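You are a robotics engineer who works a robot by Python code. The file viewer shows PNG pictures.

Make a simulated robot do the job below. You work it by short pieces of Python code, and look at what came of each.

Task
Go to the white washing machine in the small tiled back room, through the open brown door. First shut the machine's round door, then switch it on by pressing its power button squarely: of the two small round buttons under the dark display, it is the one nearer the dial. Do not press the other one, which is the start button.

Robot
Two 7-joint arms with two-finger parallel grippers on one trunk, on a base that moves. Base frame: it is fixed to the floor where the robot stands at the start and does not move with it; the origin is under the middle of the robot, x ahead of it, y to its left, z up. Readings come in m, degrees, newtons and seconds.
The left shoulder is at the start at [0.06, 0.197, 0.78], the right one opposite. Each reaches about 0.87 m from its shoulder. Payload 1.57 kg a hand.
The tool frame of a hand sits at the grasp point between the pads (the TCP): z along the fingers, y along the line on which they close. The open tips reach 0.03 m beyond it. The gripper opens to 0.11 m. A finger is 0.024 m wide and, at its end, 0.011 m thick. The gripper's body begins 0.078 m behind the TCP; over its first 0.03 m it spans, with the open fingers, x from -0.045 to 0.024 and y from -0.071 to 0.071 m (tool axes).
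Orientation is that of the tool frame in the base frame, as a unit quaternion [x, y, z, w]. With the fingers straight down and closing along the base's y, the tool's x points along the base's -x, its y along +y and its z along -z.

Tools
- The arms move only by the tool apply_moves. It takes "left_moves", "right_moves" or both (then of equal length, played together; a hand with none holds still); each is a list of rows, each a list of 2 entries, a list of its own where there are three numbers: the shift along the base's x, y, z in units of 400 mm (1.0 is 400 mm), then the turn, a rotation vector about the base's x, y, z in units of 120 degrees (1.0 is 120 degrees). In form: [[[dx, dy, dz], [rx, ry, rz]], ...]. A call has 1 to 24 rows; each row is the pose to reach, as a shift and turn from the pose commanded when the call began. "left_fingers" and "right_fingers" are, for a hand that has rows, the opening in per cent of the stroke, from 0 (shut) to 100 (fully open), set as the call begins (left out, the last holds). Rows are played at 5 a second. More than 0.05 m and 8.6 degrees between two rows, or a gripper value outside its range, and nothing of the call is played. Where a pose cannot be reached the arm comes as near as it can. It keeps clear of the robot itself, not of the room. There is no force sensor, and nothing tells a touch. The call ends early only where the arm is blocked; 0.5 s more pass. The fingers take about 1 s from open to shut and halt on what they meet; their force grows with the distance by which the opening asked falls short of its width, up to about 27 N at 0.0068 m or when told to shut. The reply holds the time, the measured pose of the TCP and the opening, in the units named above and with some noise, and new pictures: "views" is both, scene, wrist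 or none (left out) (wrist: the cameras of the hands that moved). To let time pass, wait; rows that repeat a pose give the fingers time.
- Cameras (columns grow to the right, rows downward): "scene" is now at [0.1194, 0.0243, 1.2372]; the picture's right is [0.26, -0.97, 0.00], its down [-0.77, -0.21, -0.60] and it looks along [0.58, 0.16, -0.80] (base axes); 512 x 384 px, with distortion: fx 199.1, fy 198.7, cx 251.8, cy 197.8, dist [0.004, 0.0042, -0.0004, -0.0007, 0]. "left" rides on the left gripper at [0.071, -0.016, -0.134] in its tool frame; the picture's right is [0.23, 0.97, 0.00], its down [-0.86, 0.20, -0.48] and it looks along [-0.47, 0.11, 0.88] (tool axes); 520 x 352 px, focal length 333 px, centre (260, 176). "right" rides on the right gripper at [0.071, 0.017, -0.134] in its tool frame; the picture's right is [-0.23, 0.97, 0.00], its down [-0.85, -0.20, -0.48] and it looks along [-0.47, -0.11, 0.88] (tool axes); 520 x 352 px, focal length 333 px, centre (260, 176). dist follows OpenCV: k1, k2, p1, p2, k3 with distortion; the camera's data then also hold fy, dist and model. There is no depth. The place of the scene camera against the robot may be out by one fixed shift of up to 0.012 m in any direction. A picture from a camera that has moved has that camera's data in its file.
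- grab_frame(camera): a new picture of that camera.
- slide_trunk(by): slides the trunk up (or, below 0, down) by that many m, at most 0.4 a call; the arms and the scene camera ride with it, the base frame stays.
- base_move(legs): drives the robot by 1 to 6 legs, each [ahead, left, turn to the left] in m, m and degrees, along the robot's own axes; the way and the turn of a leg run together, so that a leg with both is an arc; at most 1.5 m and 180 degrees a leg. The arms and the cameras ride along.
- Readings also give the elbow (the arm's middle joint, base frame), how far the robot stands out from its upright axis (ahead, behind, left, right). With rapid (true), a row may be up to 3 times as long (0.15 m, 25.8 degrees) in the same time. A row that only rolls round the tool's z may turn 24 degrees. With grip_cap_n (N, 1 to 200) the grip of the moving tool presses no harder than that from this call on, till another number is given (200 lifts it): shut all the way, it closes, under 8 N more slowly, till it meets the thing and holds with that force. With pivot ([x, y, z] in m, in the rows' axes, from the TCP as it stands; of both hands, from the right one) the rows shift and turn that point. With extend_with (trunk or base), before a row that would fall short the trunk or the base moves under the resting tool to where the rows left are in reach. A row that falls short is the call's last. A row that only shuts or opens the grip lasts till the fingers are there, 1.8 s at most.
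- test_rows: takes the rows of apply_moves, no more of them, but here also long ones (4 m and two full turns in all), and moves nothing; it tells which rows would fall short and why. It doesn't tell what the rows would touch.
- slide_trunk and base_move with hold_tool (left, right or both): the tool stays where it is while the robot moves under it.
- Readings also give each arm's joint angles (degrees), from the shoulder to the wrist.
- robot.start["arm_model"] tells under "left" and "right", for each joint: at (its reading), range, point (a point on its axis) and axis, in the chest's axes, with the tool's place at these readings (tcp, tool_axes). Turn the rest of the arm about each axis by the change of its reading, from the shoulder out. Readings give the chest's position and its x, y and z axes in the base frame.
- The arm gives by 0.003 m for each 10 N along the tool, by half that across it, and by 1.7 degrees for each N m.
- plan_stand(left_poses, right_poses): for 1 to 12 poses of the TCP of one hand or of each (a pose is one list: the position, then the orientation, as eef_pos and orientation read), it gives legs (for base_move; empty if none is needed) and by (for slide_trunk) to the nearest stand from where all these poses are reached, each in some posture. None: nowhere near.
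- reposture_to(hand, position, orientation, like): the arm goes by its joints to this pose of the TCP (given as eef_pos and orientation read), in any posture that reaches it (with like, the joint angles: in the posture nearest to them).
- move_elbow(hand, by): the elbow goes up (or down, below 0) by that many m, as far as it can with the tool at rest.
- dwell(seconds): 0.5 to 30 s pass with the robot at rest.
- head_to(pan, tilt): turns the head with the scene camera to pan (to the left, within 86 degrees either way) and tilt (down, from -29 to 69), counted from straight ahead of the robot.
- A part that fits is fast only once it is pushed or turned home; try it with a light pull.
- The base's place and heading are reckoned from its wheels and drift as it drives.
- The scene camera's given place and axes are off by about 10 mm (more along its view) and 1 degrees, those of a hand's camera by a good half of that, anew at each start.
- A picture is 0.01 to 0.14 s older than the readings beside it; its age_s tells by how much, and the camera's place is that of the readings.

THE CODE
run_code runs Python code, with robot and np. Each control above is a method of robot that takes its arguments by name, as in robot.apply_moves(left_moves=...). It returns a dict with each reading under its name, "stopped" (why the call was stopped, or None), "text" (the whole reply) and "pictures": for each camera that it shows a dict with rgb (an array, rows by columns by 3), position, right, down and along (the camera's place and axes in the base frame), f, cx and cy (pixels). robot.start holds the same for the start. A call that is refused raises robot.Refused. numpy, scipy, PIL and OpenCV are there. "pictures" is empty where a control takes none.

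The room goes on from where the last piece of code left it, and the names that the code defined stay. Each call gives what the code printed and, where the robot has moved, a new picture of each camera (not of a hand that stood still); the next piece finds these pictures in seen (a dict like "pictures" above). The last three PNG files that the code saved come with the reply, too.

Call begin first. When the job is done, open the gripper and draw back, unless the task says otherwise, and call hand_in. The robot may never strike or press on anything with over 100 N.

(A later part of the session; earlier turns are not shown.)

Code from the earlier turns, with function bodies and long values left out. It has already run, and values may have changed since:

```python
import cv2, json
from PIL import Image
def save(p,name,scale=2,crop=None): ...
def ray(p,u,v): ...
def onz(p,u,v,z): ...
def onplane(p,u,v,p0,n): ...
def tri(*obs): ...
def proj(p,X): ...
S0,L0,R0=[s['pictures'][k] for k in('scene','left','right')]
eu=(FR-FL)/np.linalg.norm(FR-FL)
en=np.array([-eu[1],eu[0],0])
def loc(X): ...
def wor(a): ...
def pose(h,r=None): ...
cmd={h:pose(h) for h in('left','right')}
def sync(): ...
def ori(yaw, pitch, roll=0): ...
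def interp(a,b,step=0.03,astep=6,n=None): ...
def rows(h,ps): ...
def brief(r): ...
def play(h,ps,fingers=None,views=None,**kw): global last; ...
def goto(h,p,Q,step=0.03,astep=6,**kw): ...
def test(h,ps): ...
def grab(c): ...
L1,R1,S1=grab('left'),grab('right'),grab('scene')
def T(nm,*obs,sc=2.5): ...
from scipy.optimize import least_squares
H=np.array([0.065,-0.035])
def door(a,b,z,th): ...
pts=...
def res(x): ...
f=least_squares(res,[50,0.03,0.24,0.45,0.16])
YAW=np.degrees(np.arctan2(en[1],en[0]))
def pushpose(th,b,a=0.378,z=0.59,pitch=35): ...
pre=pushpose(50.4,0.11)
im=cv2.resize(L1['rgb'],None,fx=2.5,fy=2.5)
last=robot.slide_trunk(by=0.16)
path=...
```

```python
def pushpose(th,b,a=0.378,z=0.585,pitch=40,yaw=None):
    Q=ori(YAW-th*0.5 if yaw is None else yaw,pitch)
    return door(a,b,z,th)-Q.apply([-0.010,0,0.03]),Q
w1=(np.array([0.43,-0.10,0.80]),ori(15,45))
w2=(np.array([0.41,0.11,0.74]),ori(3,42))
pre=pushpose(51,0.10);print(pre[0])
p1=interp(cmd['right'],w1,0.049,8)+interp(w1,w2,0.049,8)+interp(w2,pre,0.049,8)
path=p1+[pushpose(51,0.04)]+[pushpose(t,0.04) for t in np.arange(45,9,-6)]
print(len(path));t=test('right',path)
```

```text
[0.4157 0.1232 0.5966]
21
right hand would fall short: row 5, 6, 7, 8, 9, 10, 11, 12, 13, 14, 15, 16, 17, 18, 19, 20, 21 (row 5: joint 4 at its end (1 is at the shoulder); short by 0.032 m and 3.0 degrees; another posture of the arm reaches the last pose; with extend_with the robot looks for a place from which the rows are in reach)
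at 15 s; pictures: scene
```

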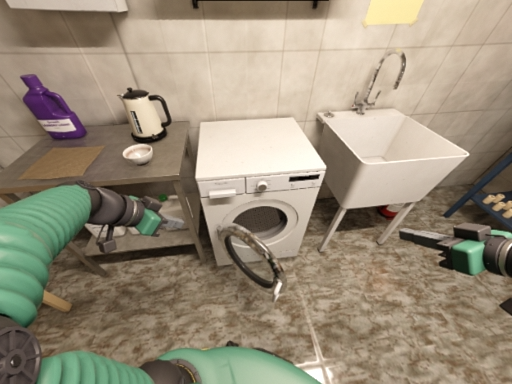

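```python
w1=(np.array([0.52,0.02,0.88]),ori(15,42))
w2=(np.array([0.43,0.12,0.75]),ori(3,40))
p1=interp(cmd['right'],w1,0.049,8)+interp(w1,w2,0.049,8)+interp(w2,pre,0.049,8)
path=p1+[pushpose(51,0.04)]+[pushpose(t,0.04) for t in np.arange(45,9,-6)]
print(len(path));t=test('right',path)
```

```text
21
every row is in reach
at 15 s; pictures: scene
```

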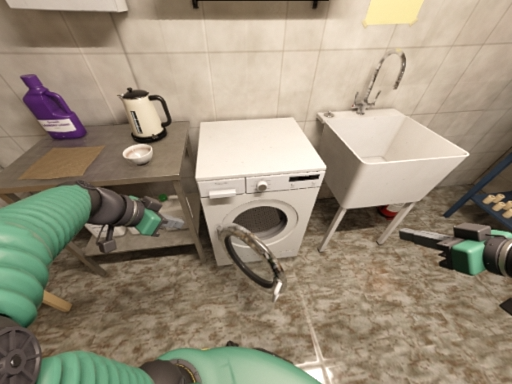

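```python
goto('right',*w1);goto('right',*w2);brief(last)
R2,S2,L2=grab('right'),grab('scene'),grab('left')
def mark(p,Xs,name,sc=2.5,crop=None):
    im=cv2.resize(p['rgb'],None,fx=sc,fy=sc,interpolation=cv2.INTER_CUBIC)
    for X in Xs: cv2.circle(im,tuple(np.round((proj(p,X)+.5)*sc-.5).astype(int).tolist()),5,(255,0,0),1)
    if crop: im=im[int(crop[1]*sc):int(crop[3]*sc),int(crop[0]*sc):int(crop[2]*sc)]
    Image.fromarray(im).save(name)
mark(R2,[door(0.378,0.04,0.585,51)],'a.png')
```

```text
t 20.9 stopped None base [-0.0021, 0.0028, 0.1] chest [0.0017, 0.0018, 0.9383]
  left [0.3793, 0.3801, 0.9421] [0.167, 0.938, -0.054, 0.298] 0.0 [31.4, -6.0, -18.3, 123.0, 38.4, 55.9, -90.2] elbow [0.0565, 0.2073, 1.2523]
  right [0.4285, 0.1198, 0.7532] [-0.022, 0.904, 0.012, 0.426] 0.0003 [-26.0, 40.9, 38.7, 123.5, 70.5, -61.7, -36.9] elbow [0.2524, -0.0771, 1.1567]
at 21 s; pictures: scene, right, a.png
```

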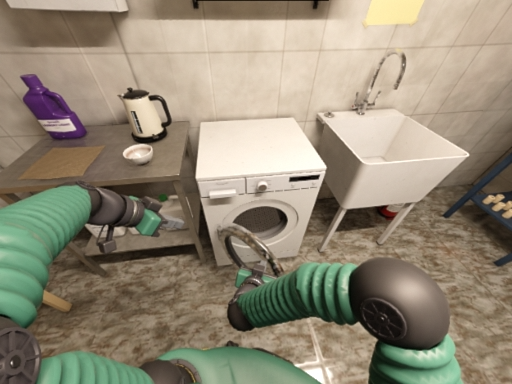

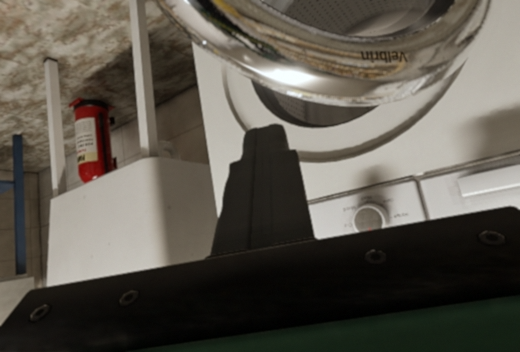

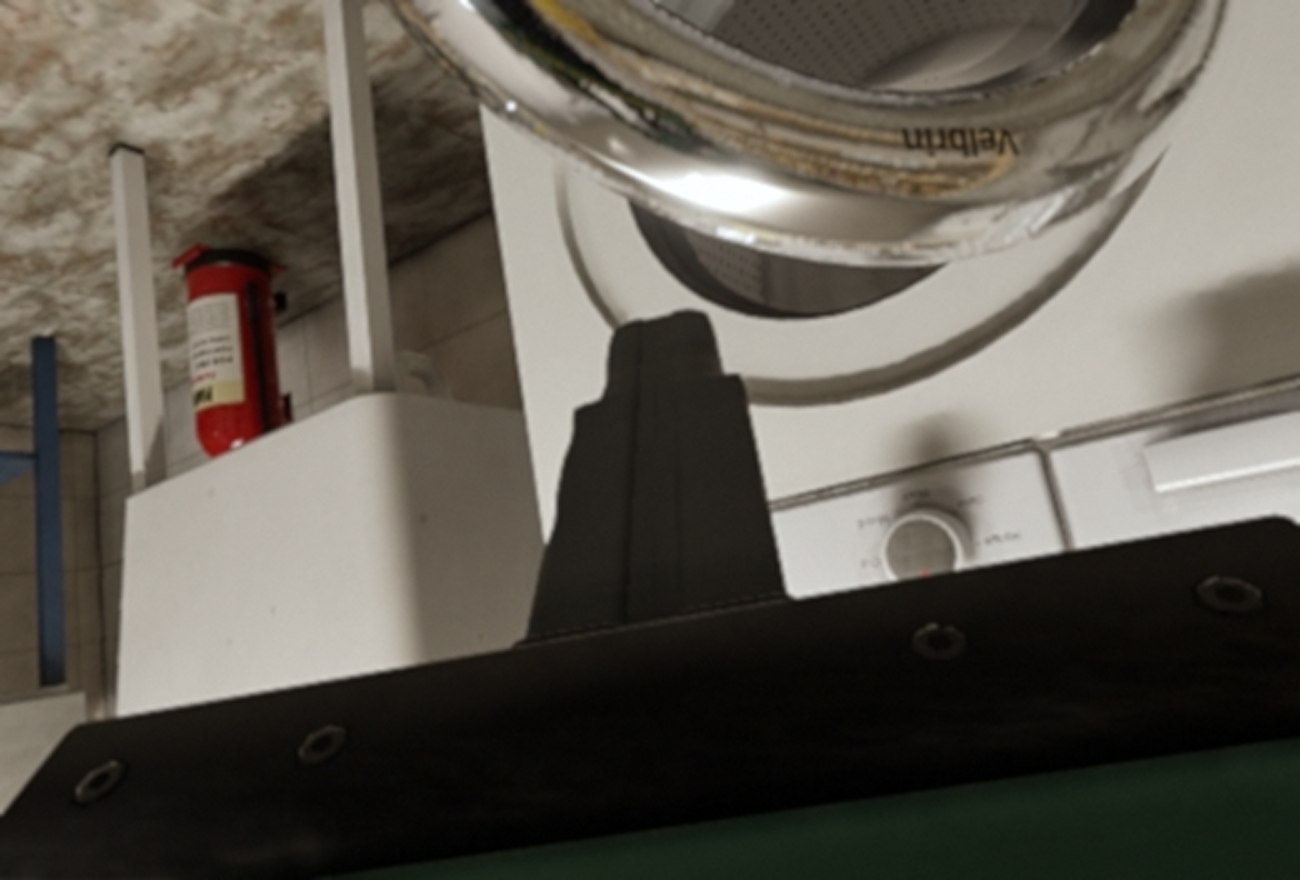

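```python
T('V',(L0,515,330),(L1,490,345),(R2,1013,143))
T('n',(L0,432,276),(L1,398,322),(R2,905,137))
goto('right',*pre,step=0.02);brief(last)
R3,S3=grab('right'),grab('scene')
mark(R3,[door(0.378,0.04,0.585,51)],'a.png')
mark(S3,[door(0.378,0.04,0.585,51)],'b.png',6,(180,180,340,340))
```

```text
V [0.5616 0.2528 0.6455] loc [ 0.1672 -0.2284  0.6455] [0.0054, 0.0041, 0.0047]
n [0.5449 0.2114 0.6439] loc [ 0.1957 -0.2627  0.6439] [0.0057, 0.0033, 0.0049]
t 23.0 stopped None base [-0.0021, 0.0028, 0.1] chest [0.0018, 0.002, 0.9387]
  left [0.3793, 0.3801, 0.942] [0.167, 0.938, -0.054, 0.298] 0.0 [31.4, -6.0, -18.3, 123.1, 38.4, 55.8, -90.3] elbow [0.0565, 0.2073, 1.2523]
  right [0.4124, 0.1208, 0.5982] [-0.023, 0.905, 0.011, 0.425] 0.0003 [-26.6, 72.6, 37.6, 114.0, 49.9, -77.1, -26.9] elbow [0.3232, -0.0435, 1.0065]
at 23 s; pictures: scene, right, a.png, b.png
```

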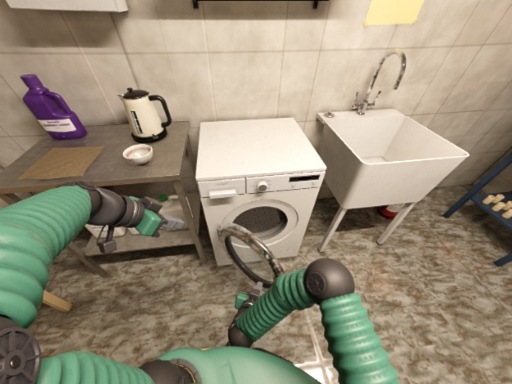

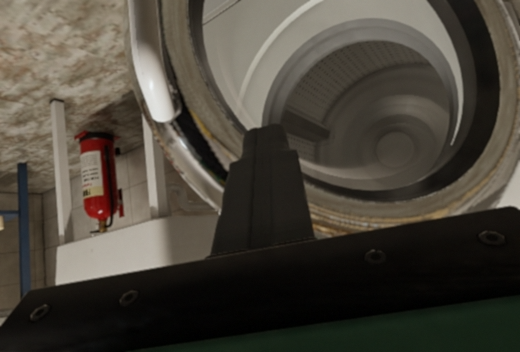

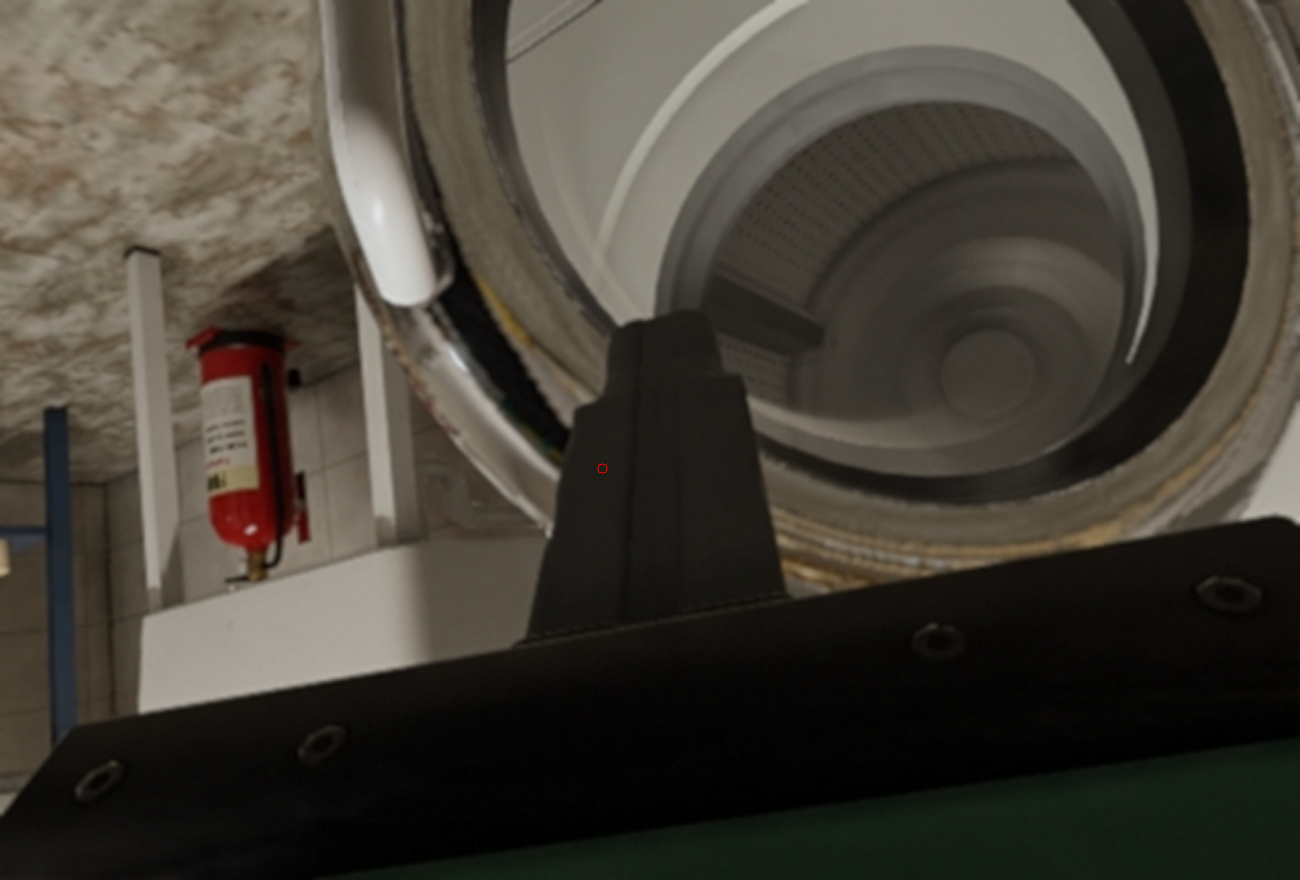

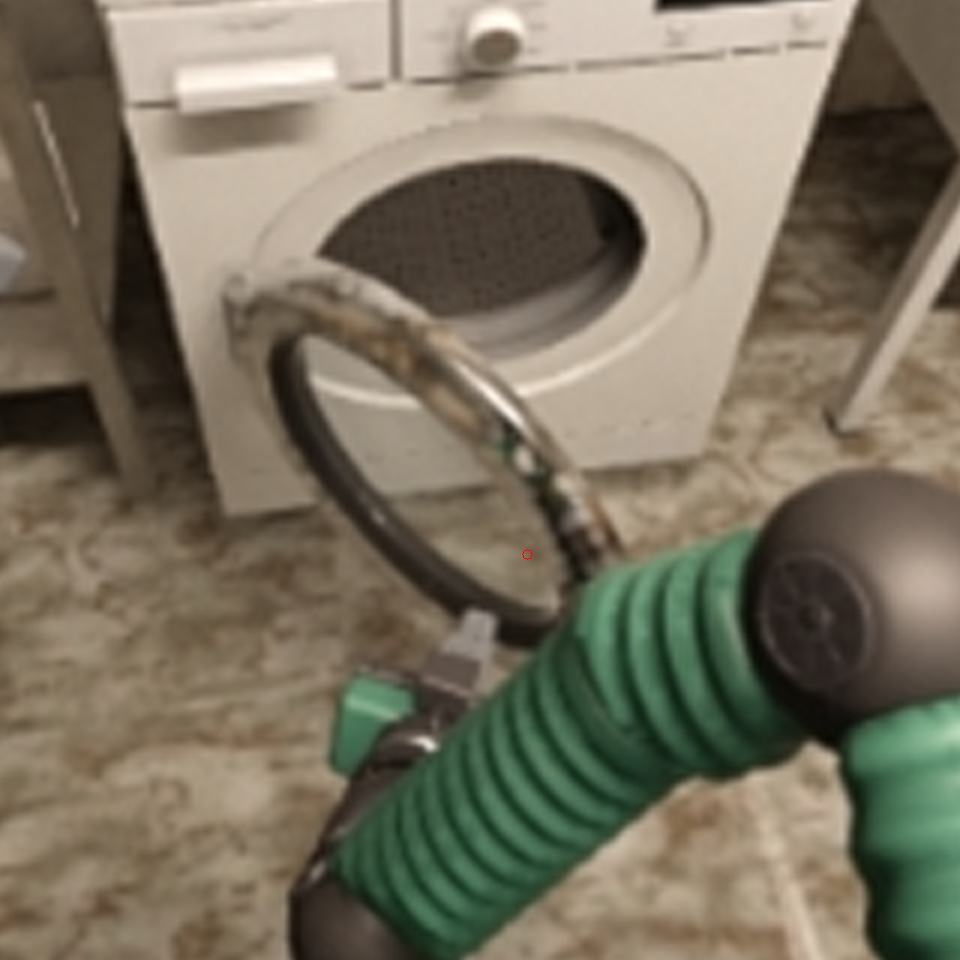

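```python
path=interp(cmd['right'],pushpose(51,0.04),0.01)+[pushpose(t,0.04) for t in np.arange(49.5,37.9,-1.5)]
play('right',path);brief(last);print(cmd['right'][0])
R4,S4=grab('right'),grab('scene')
mark(R4,[door(0.378,0.04,0.585,39)],'a.png')
mark(S4,[],'b.png',6,(180,180,340,340))
```

```text
t 26.5 stopped None base [-0.0021, 0.0028, 0.1] chest [0.0016, 0.0011, 0.9406]
  left [0.3794, 0.3801, 0.9421] [0.167, 0.938, -0.054, 0.298] 0.0 [31.4, -5.9, -18.4, 123.2, 38.6, 55.8, -90.6] elbow [0.0604, 0.2051, 1.2517]
  right [0.5434, 0.0644, 0.5992] [-0.07, 0.903, 0.031, 0.424] 0.0003 [-11.8, 68.7, 29.5, 108.2, 34.0, -56.7, -34.2] elbow [0.3498, -0.1227, 1.0249]
[0.5446 0.066  0.5966]
at 26 s; pictures: scene, right, a.png, b.png
```

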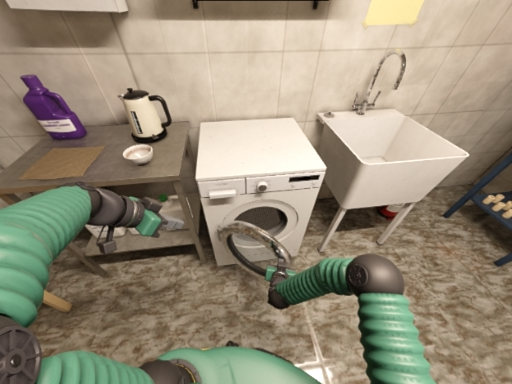

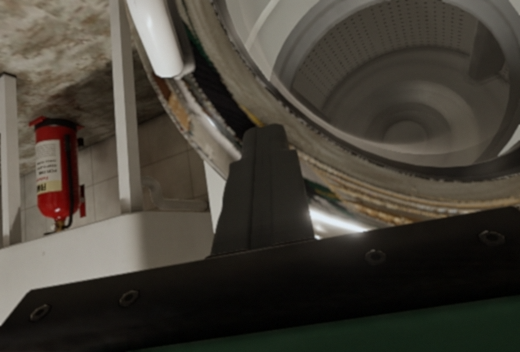

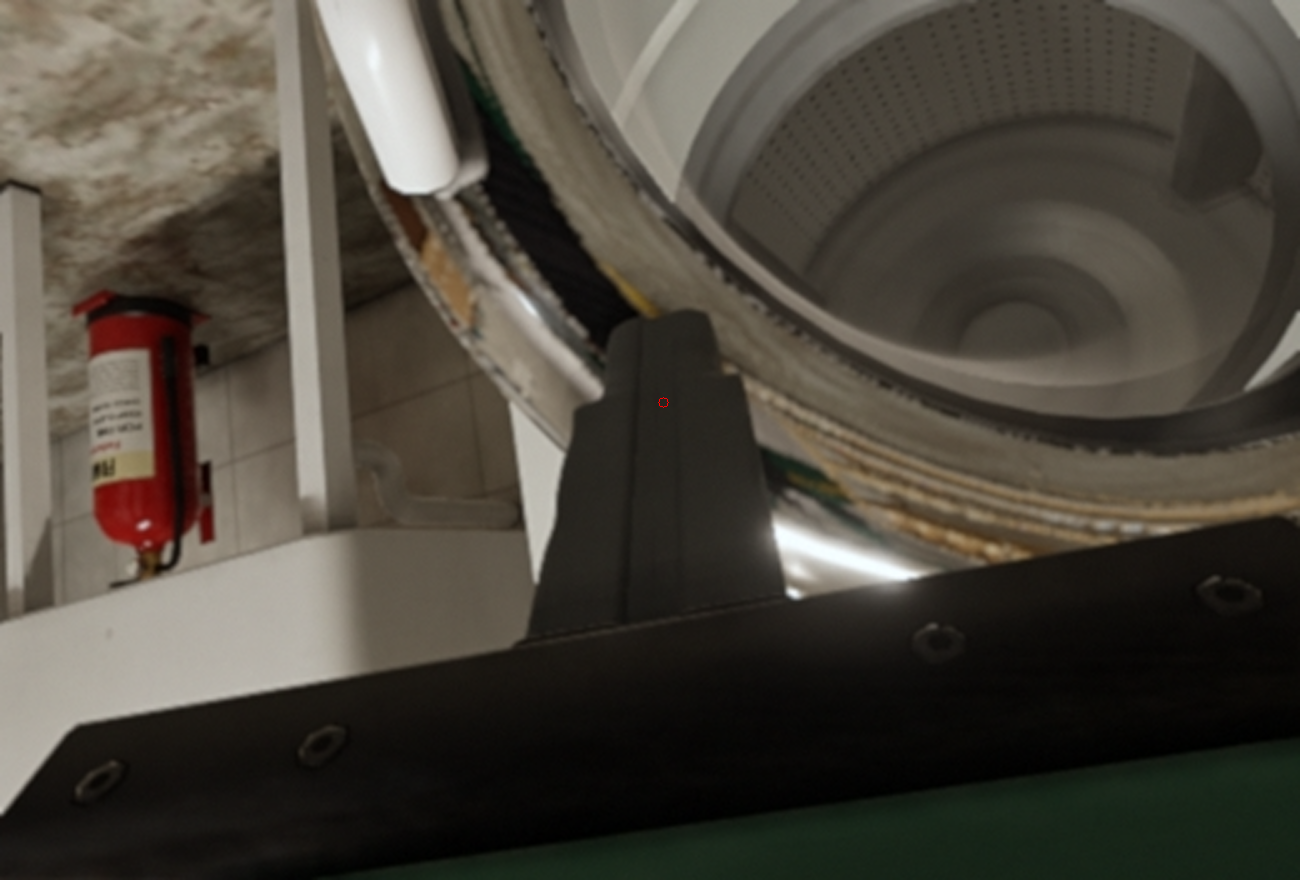

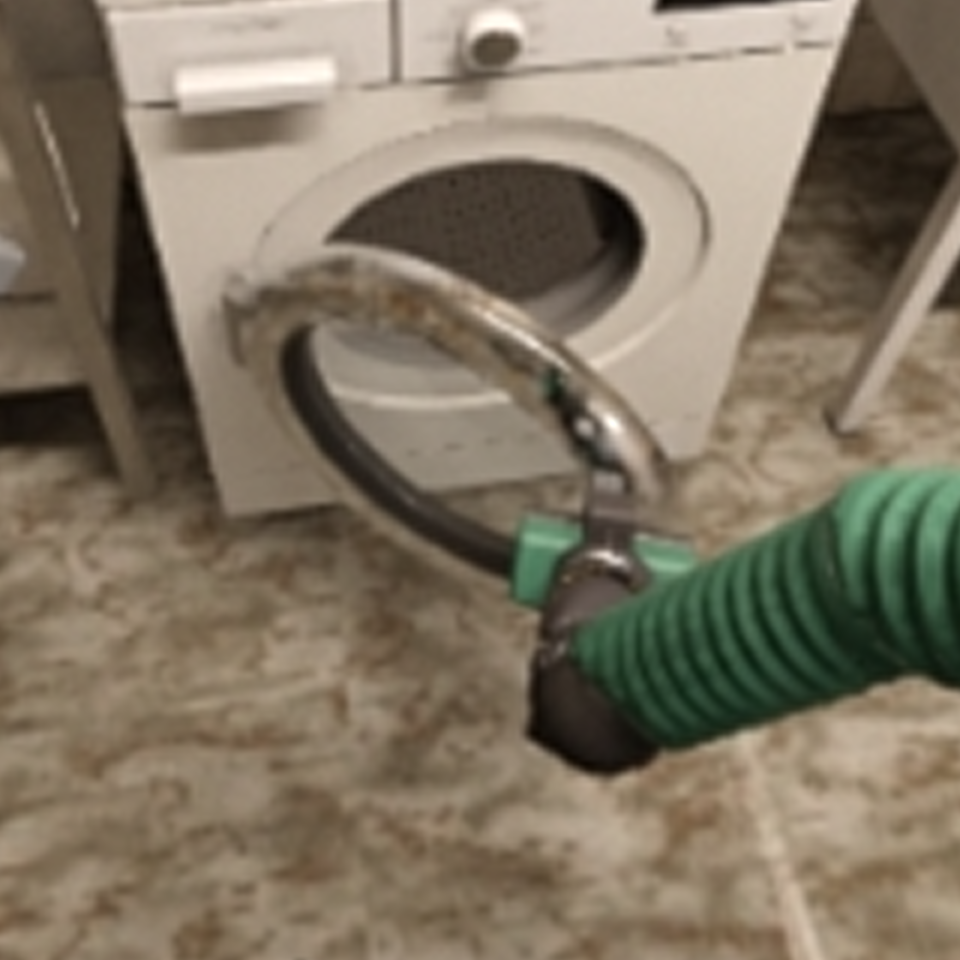

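```python
path=[pushpose(t,0.04) for t in np.arange(37.5,14.9,-1.5)]
play('right',path);brief(last);print(cmd['right'][0])
R5,S5=grab('right'),grab('scene')
mark(R5,[door(0.378,0.04,0.585,15)],'a.png')
mark(S5,[],'b.png',6,(180,160,340,320))
```

```text
t 30.0 stopped None base [-0.0021, 0.0028, 0.1] chest [0.0015, 0.001, 0.9375]
  left [0.3795, 0.38, 0.9421] [0.167, 0.938, -0.054, 0.298] 0.0 [31.4, -6.1, -18.4, 122.8, 38.2, 56.3, -90.0] elbow [0.0545, 0.2062, 1.2502]
  right [0.7037, 0.0474, 0.5975] [-0.163, 0.89, 0.075, 0.419] 0.0003 [-5.7, 75.0, 23.5, 76.5, 22.0, -22.1, -43.6] elbow [0.3641, -0.1525, 0.9875]
[0.7036 0.0466 0.5966]
at 30 s; pictures: scene, right, a.png, b.png
```

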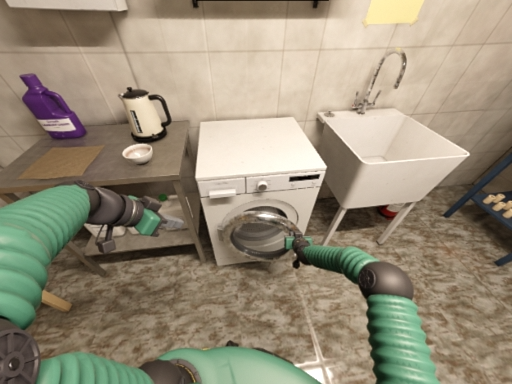

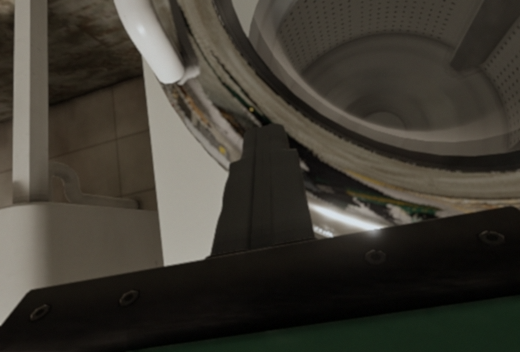

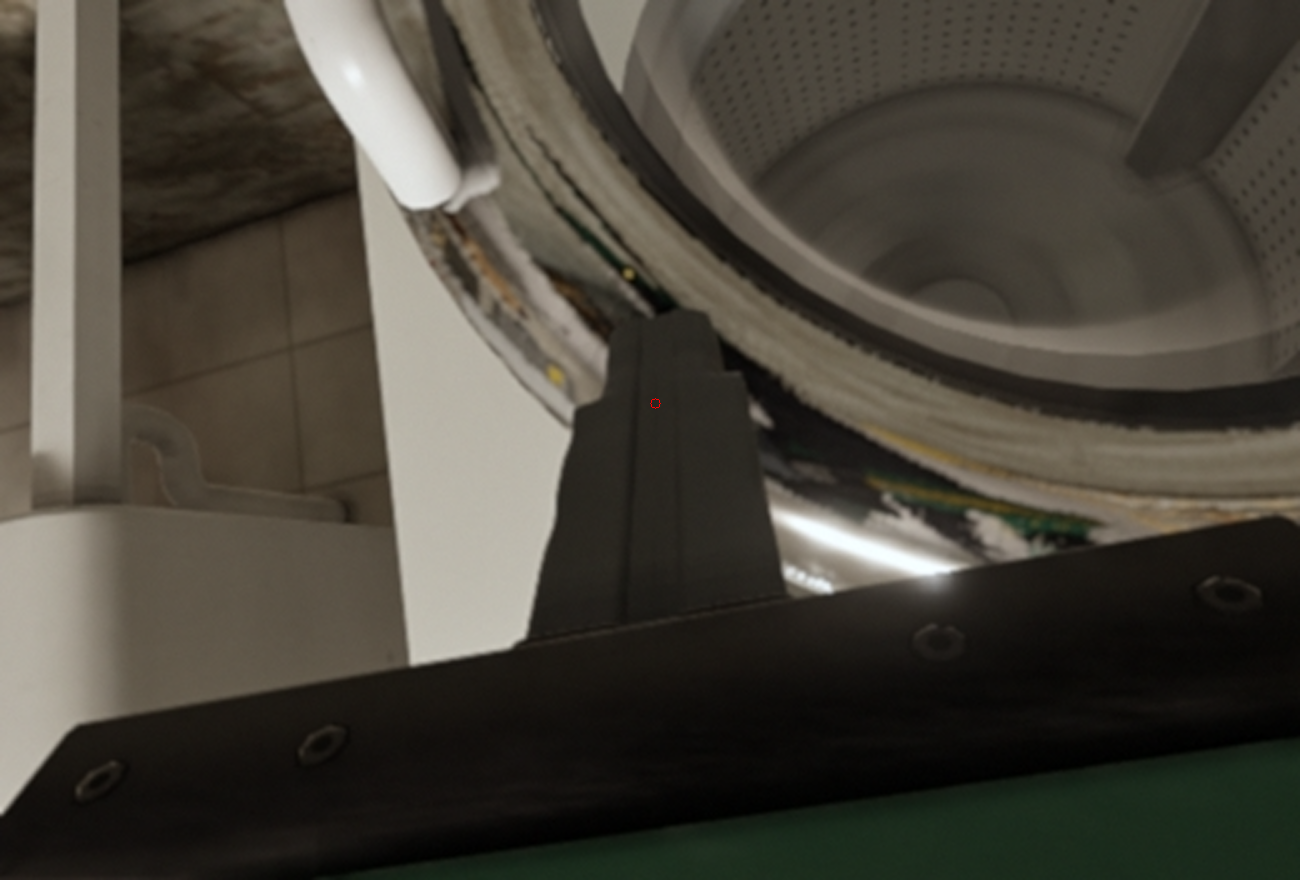

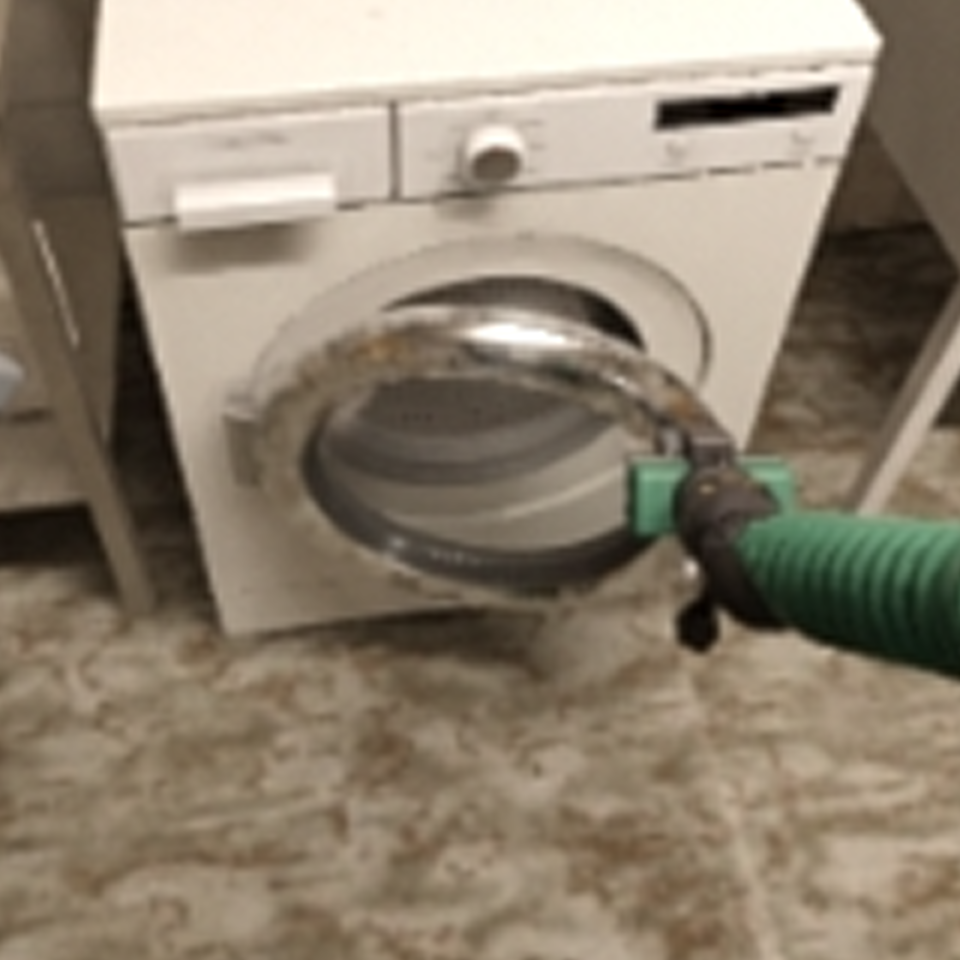

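```python
goto('right',*pushpose(15,0.12),step=0.02)
goto('right',[0.52,-0.15,0.80],ori(0,40))
brief(last)
if not last['stopped']:
    last=robot.base_move(legs=[[0.14,0,0],[0,0,28]]);sync();brief(last)
    last=robot.head_to(pan=-5,tilt=50)
R6,S6,L6=grab('right'),grab('scene'),grab('left')
save(R6,'a.png',2.5);save(S6,'b.png',2.5)
```

```text
t 34.0 stopped None base [-0.0022, 0.0028, 0.1] chest [0.0016, 0.0008, 0.9383]
  left [0.3796, 0.3797, 0.9421] [0.167, 0.938, -0.054, 0.298] 0.0 [31.4, -5.8, -18.4, 122.9, 38.4, 56.0, -90.2] elbow [0.0556, 0.2074, 1.2551]
  right [0.5184, -0.1503, 0.8029] [0.001, 0.907, 0.001, 0.422] 0.0003 [22.4, 18.6, 34.2, 140.7, 29.2, -30.6, -26.8] elbow [0.1799, -0.2269, 1.2248]
t 36.6 stopped None base [0.1368, -0.0012, 29.0] chest [0.1413, 0.0021, 0.938]
  left [0.2872, 0.5158, 0.942] [-0.074, 0.95, 0.022, 0.302] 0.0 [31.4, -5.9, -18.5, 122.9, 38.5, 56.1, -90.4] elbow [0.0888, 0.2071, 1.2511]
  right [0.6672, 0.1199, 0.8024] [-0.226, 0.877, 0.107, 0.411] 0.0003 [22.3, 18.8, 34.2, 140.9, 29.1, -31.3, -26.8] elbow [0.4149, -0.1071, 1.2238]
at 38 s; pictures: scene, right, left, a.png, b.png
```

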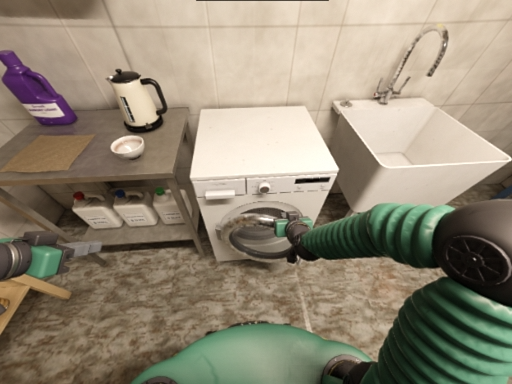

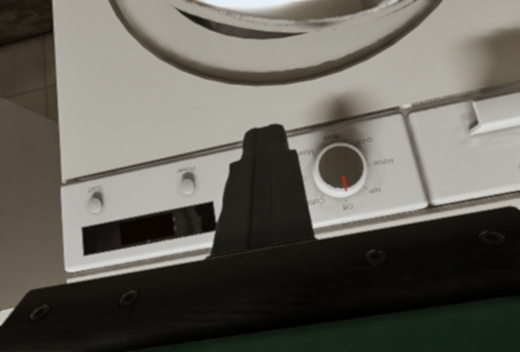

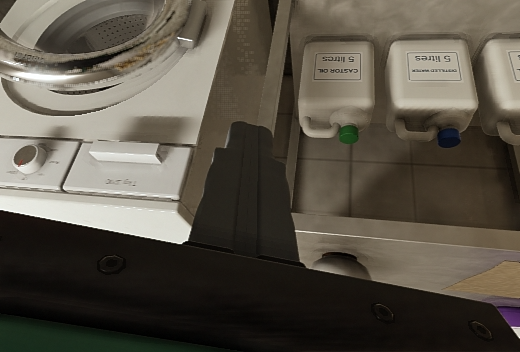

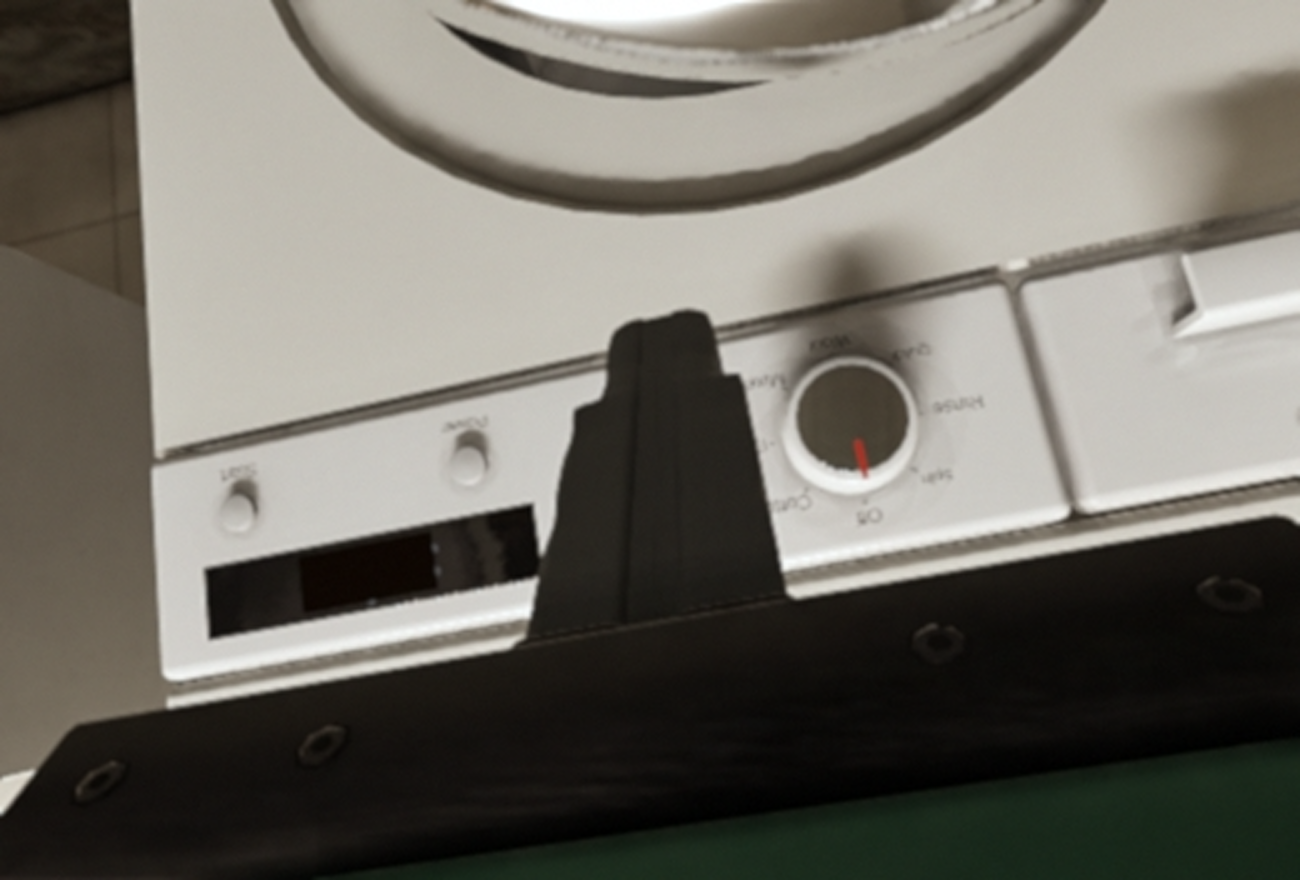

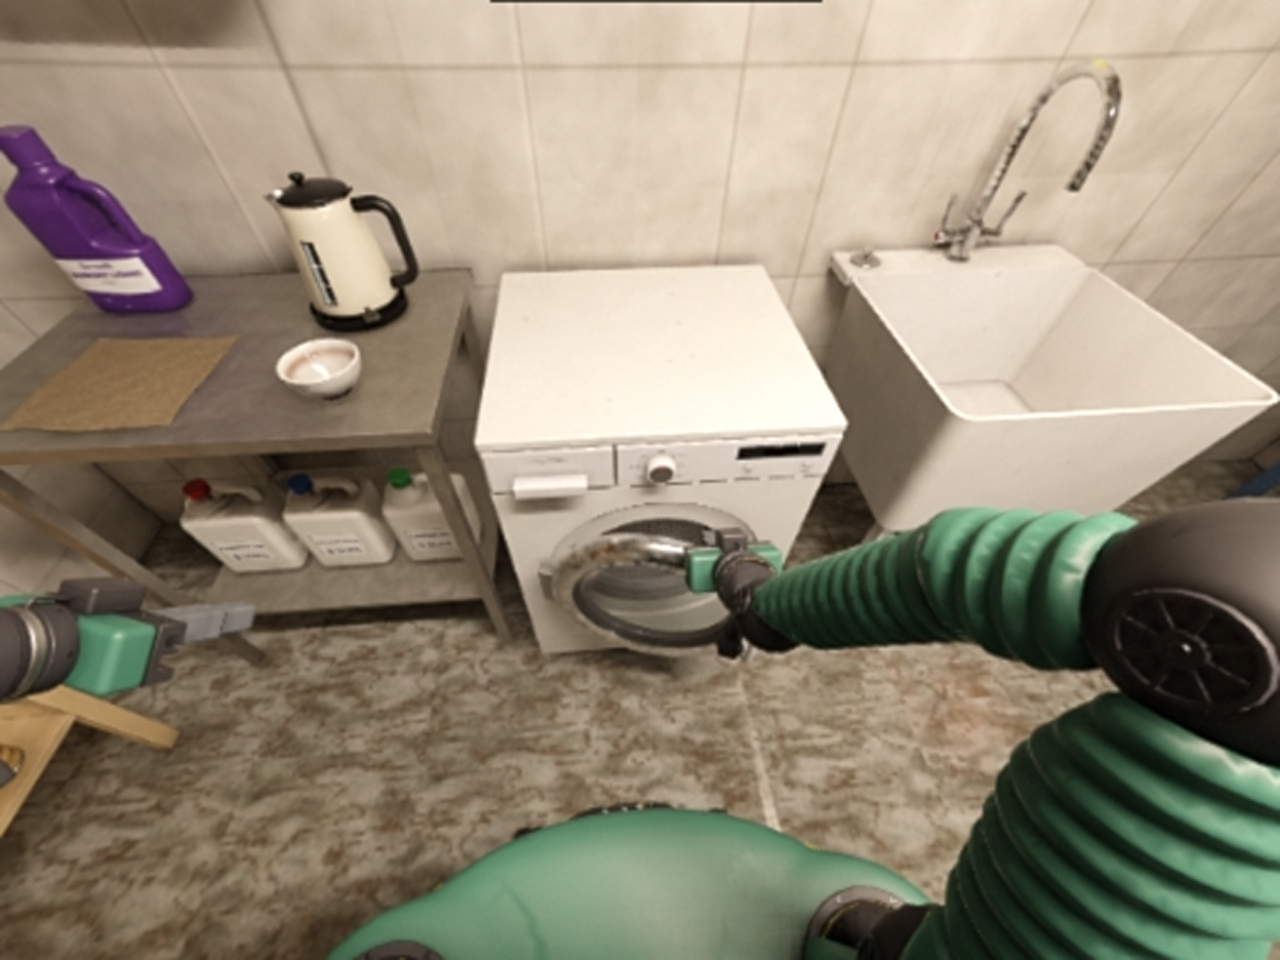

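```python
def pushpose(th,b,a=0.378,z=0.582,pitch=32,yaw=None):
    Q=ori(YAW-th*0.5 if yaw is None else yaw,pitch)
    return door(a,b,z,th)-Q.apply([-0.010,0,0.03]),Q
pre=pushpose(15,0.095)
w=(pre[0]+[0.01,0.005,0.13],ori(22,38))
path=interp(cmd['right'],w,0.049,8)+interp(w,pre,0.049,8)+[pushpose(t,0.04) for t in (15,10,5,0,-3)]
t=test('right',path)
if 'every row' in t['text']:
    goto('right',*w);goto('right',*pre,step=0.025);brief(last)
    R7=grab('right');mark(R7,[door(0.378,0.04,0.582,15)],'a.png')
```

```text
right hand would fall short: row 2, 3, 4 (row 2: joint 4 at its end (1 is at the shoulder); short by 0.01 m and 1.0 degrees; another posture of the arm reaches the last pose; with extend_with the robot looks for a place from which the rows are in reach)
at 38 s; pictures: scene
```

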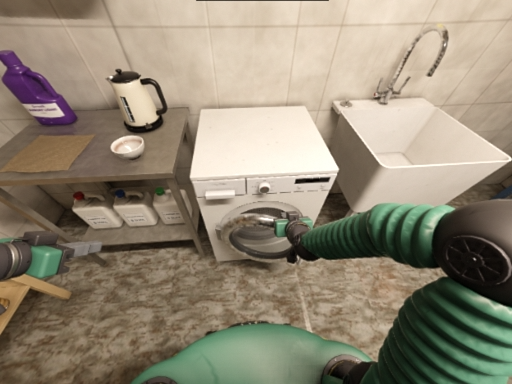

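```python
last=robot.slide_trunk(by=0.08,hold_tool='right');sync();brief(last)
path=interp(cmd['right'],w,0.049,8)+interp(w,pre,0.049,8)+[pushpose(t,0.04) for t in (15,10,5,0,-3)]
t=test('right',path)
if 'every row' in t['text']:
    goto('right',*w);goto('right',*pre,step=0.025);brief(last);print(cmd['right'][0])
    R7=grab('right');mark(R7,[door(0.378,0.04,0.582,15)],'a.png')
```

```text
t 39.8 stopped None base [0.1368, -0.0012, 29.0] chest [0.1424, 0.0018, 1.0189]
  left [0.2884, 0.518, 1.0205] [-0.073, 0.951, 0.022, 0.301] 0.0 [31.2, -5.9, -18.7, 123.1, 38.5, 55.9, -90.4] elbow [0.0892, 0.2094, 1.3312]
  right [0.6661, 0.1197, 0.8014] [-0.225, 0.877, 0.107, 0.41] 0.0003 [19.9, 38.0, 30.9, 139.7, 21.1, -48.2, -25.4] elbow [0.4973, -0.091, 1.2453]
every row is in reach
t 43.5 stopped None base [0.1368, -0.0011, 29.0] chest [0.1431, 0.0003, 1.0165]
  left [0.2888, 0.5159, 1.0215] [-0.073, 0.95, 0.023, 0.301] 0.0 [31.2, -6.1, -18.6, 122.7, 38.1, 56.4, -89.9] elbow [0.0862, 0.205, 1.3313]
  right [0.6496, 0.0335, 0.5896] [-0.159, 0.86, 0.089, 0.476] 0.0003 [19.7, 87.7, 13.5, 123.4, -2.0, -87.4, -17.1] elbow [0.5974, -0.0833, 0.9957]
[0.6488 0.0336 0.5894]
at 44 s; pictures: scene, right, left, a.png
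```

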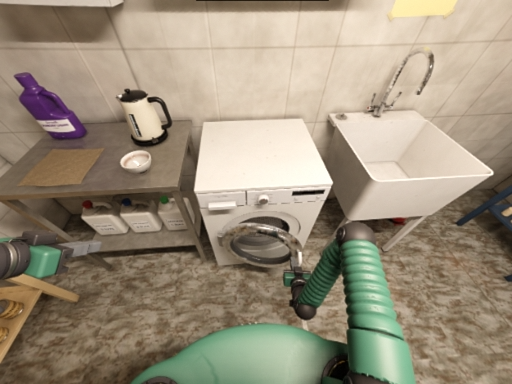

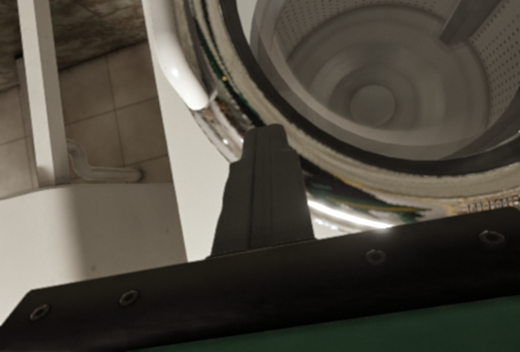

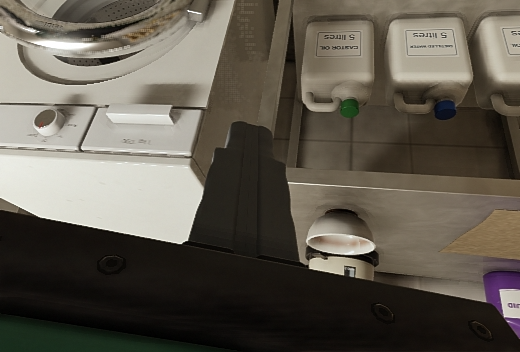

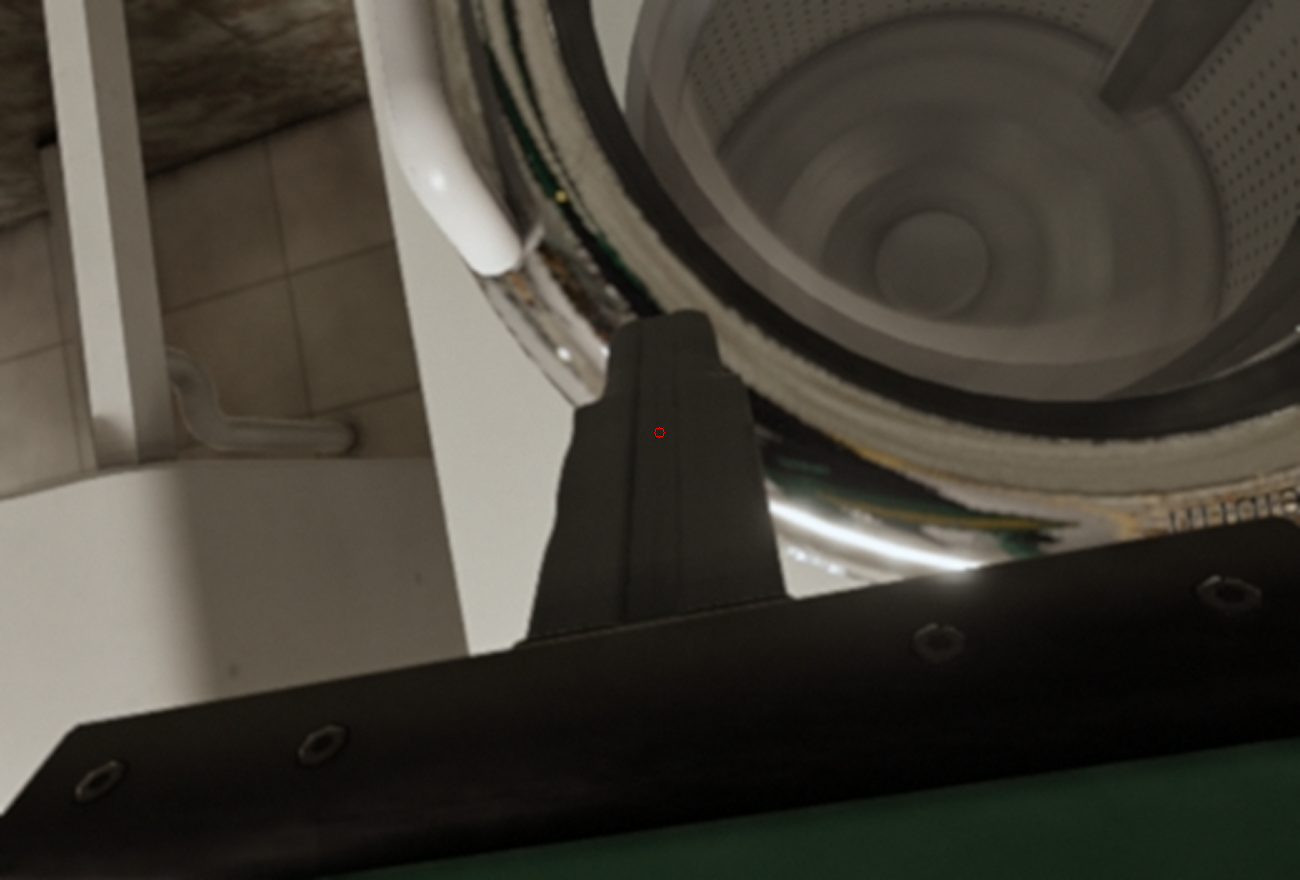

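```python
lv=(wor([0.17,-0.16,0.97]),ori(YAW-35,85))
t=test('left',interp(cmd['left'],lv,0.049,8))
if 'every row' in t['text']:
    goto('left',*lv,fingers=100)
def lag(h):
    p,Q=pose(h);d=p-cmd[h][0]
    return np.round([d@eu*1000,d@en*1000,d[2]*1000],1),round(np.degrees((Q*cmd[h][1].inv()).magnitude()),2)
print('lag free',lag('right'))
L8=grab('left')
play('right',interp(cmd['right'],pushpose(15,0.04),0.01)+[pushpose(t,0.04) for t in np.arange(14,7.9,-1)]);print(8,lag('right'))
for th in(7,6,5,4):
    play('right',[pushpose(th+.5,0.04),pushpose(th,0.04)]);print(th,lag('right'),loc(pose('right')[0]))
    if last['stopped'] or lag('right')[0][1]<-5:break
brief(last)
L9,R9,S9=grab('left'),grab('right'),grab('scene')
save(L9,'a.png',2.5);save(S9,'b.png',6,(180,150,340,290))
```

```text
every row is in reach
lag free (array([2.2, 1.6, 1.2]), np.float64(0.39))
8 (array([1.2, 0.2, 0.6]), np.float64(0.06))
7 (array([0.3, 0.4, 0.8]), np.float64(0.1)) [ 0.4338 -0.1511  0.5902]
6 (array([0.5, 0.4, 0.1]), np.float64(0.3)) [ 0.4357 -0.1446  0.5895]
5 (array([ 1.5, -0.7,  0.3]), np.float64(0.23)) [ 0.4382 -0.1392  0.5897]
4 (array([ 2.2, -0.5, -0.6]), np.float64(0.27)) [ 0.4404 -0.1325  0.5888]
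t 53.8 stopped None base [0.1368, -0.0012, 29.0] chest [0.1448, -0.0003, 1.0154]
  left [0.6242, 0.2801, 0.9698] [0.057, 0.997, -0.001, 0.044] 0.1099 [-10.9, 33.7, 14.7, 71.5, -7.7, 70.7, -10.5] elbow [0.2921, 0.2545, 1.2574]
  right [0.7752, 0.0572, 0.5888] [-0.198, 0.851, 0.111, 0.474] 0.0003 [21.5, 82.0, 11.8, 104.7, -9.0, -62.1, -14.7] elbow [0.6001, -0.0966, 1.0252]
at 54 s; pictures: scene, right, left, a.png, b.png
```

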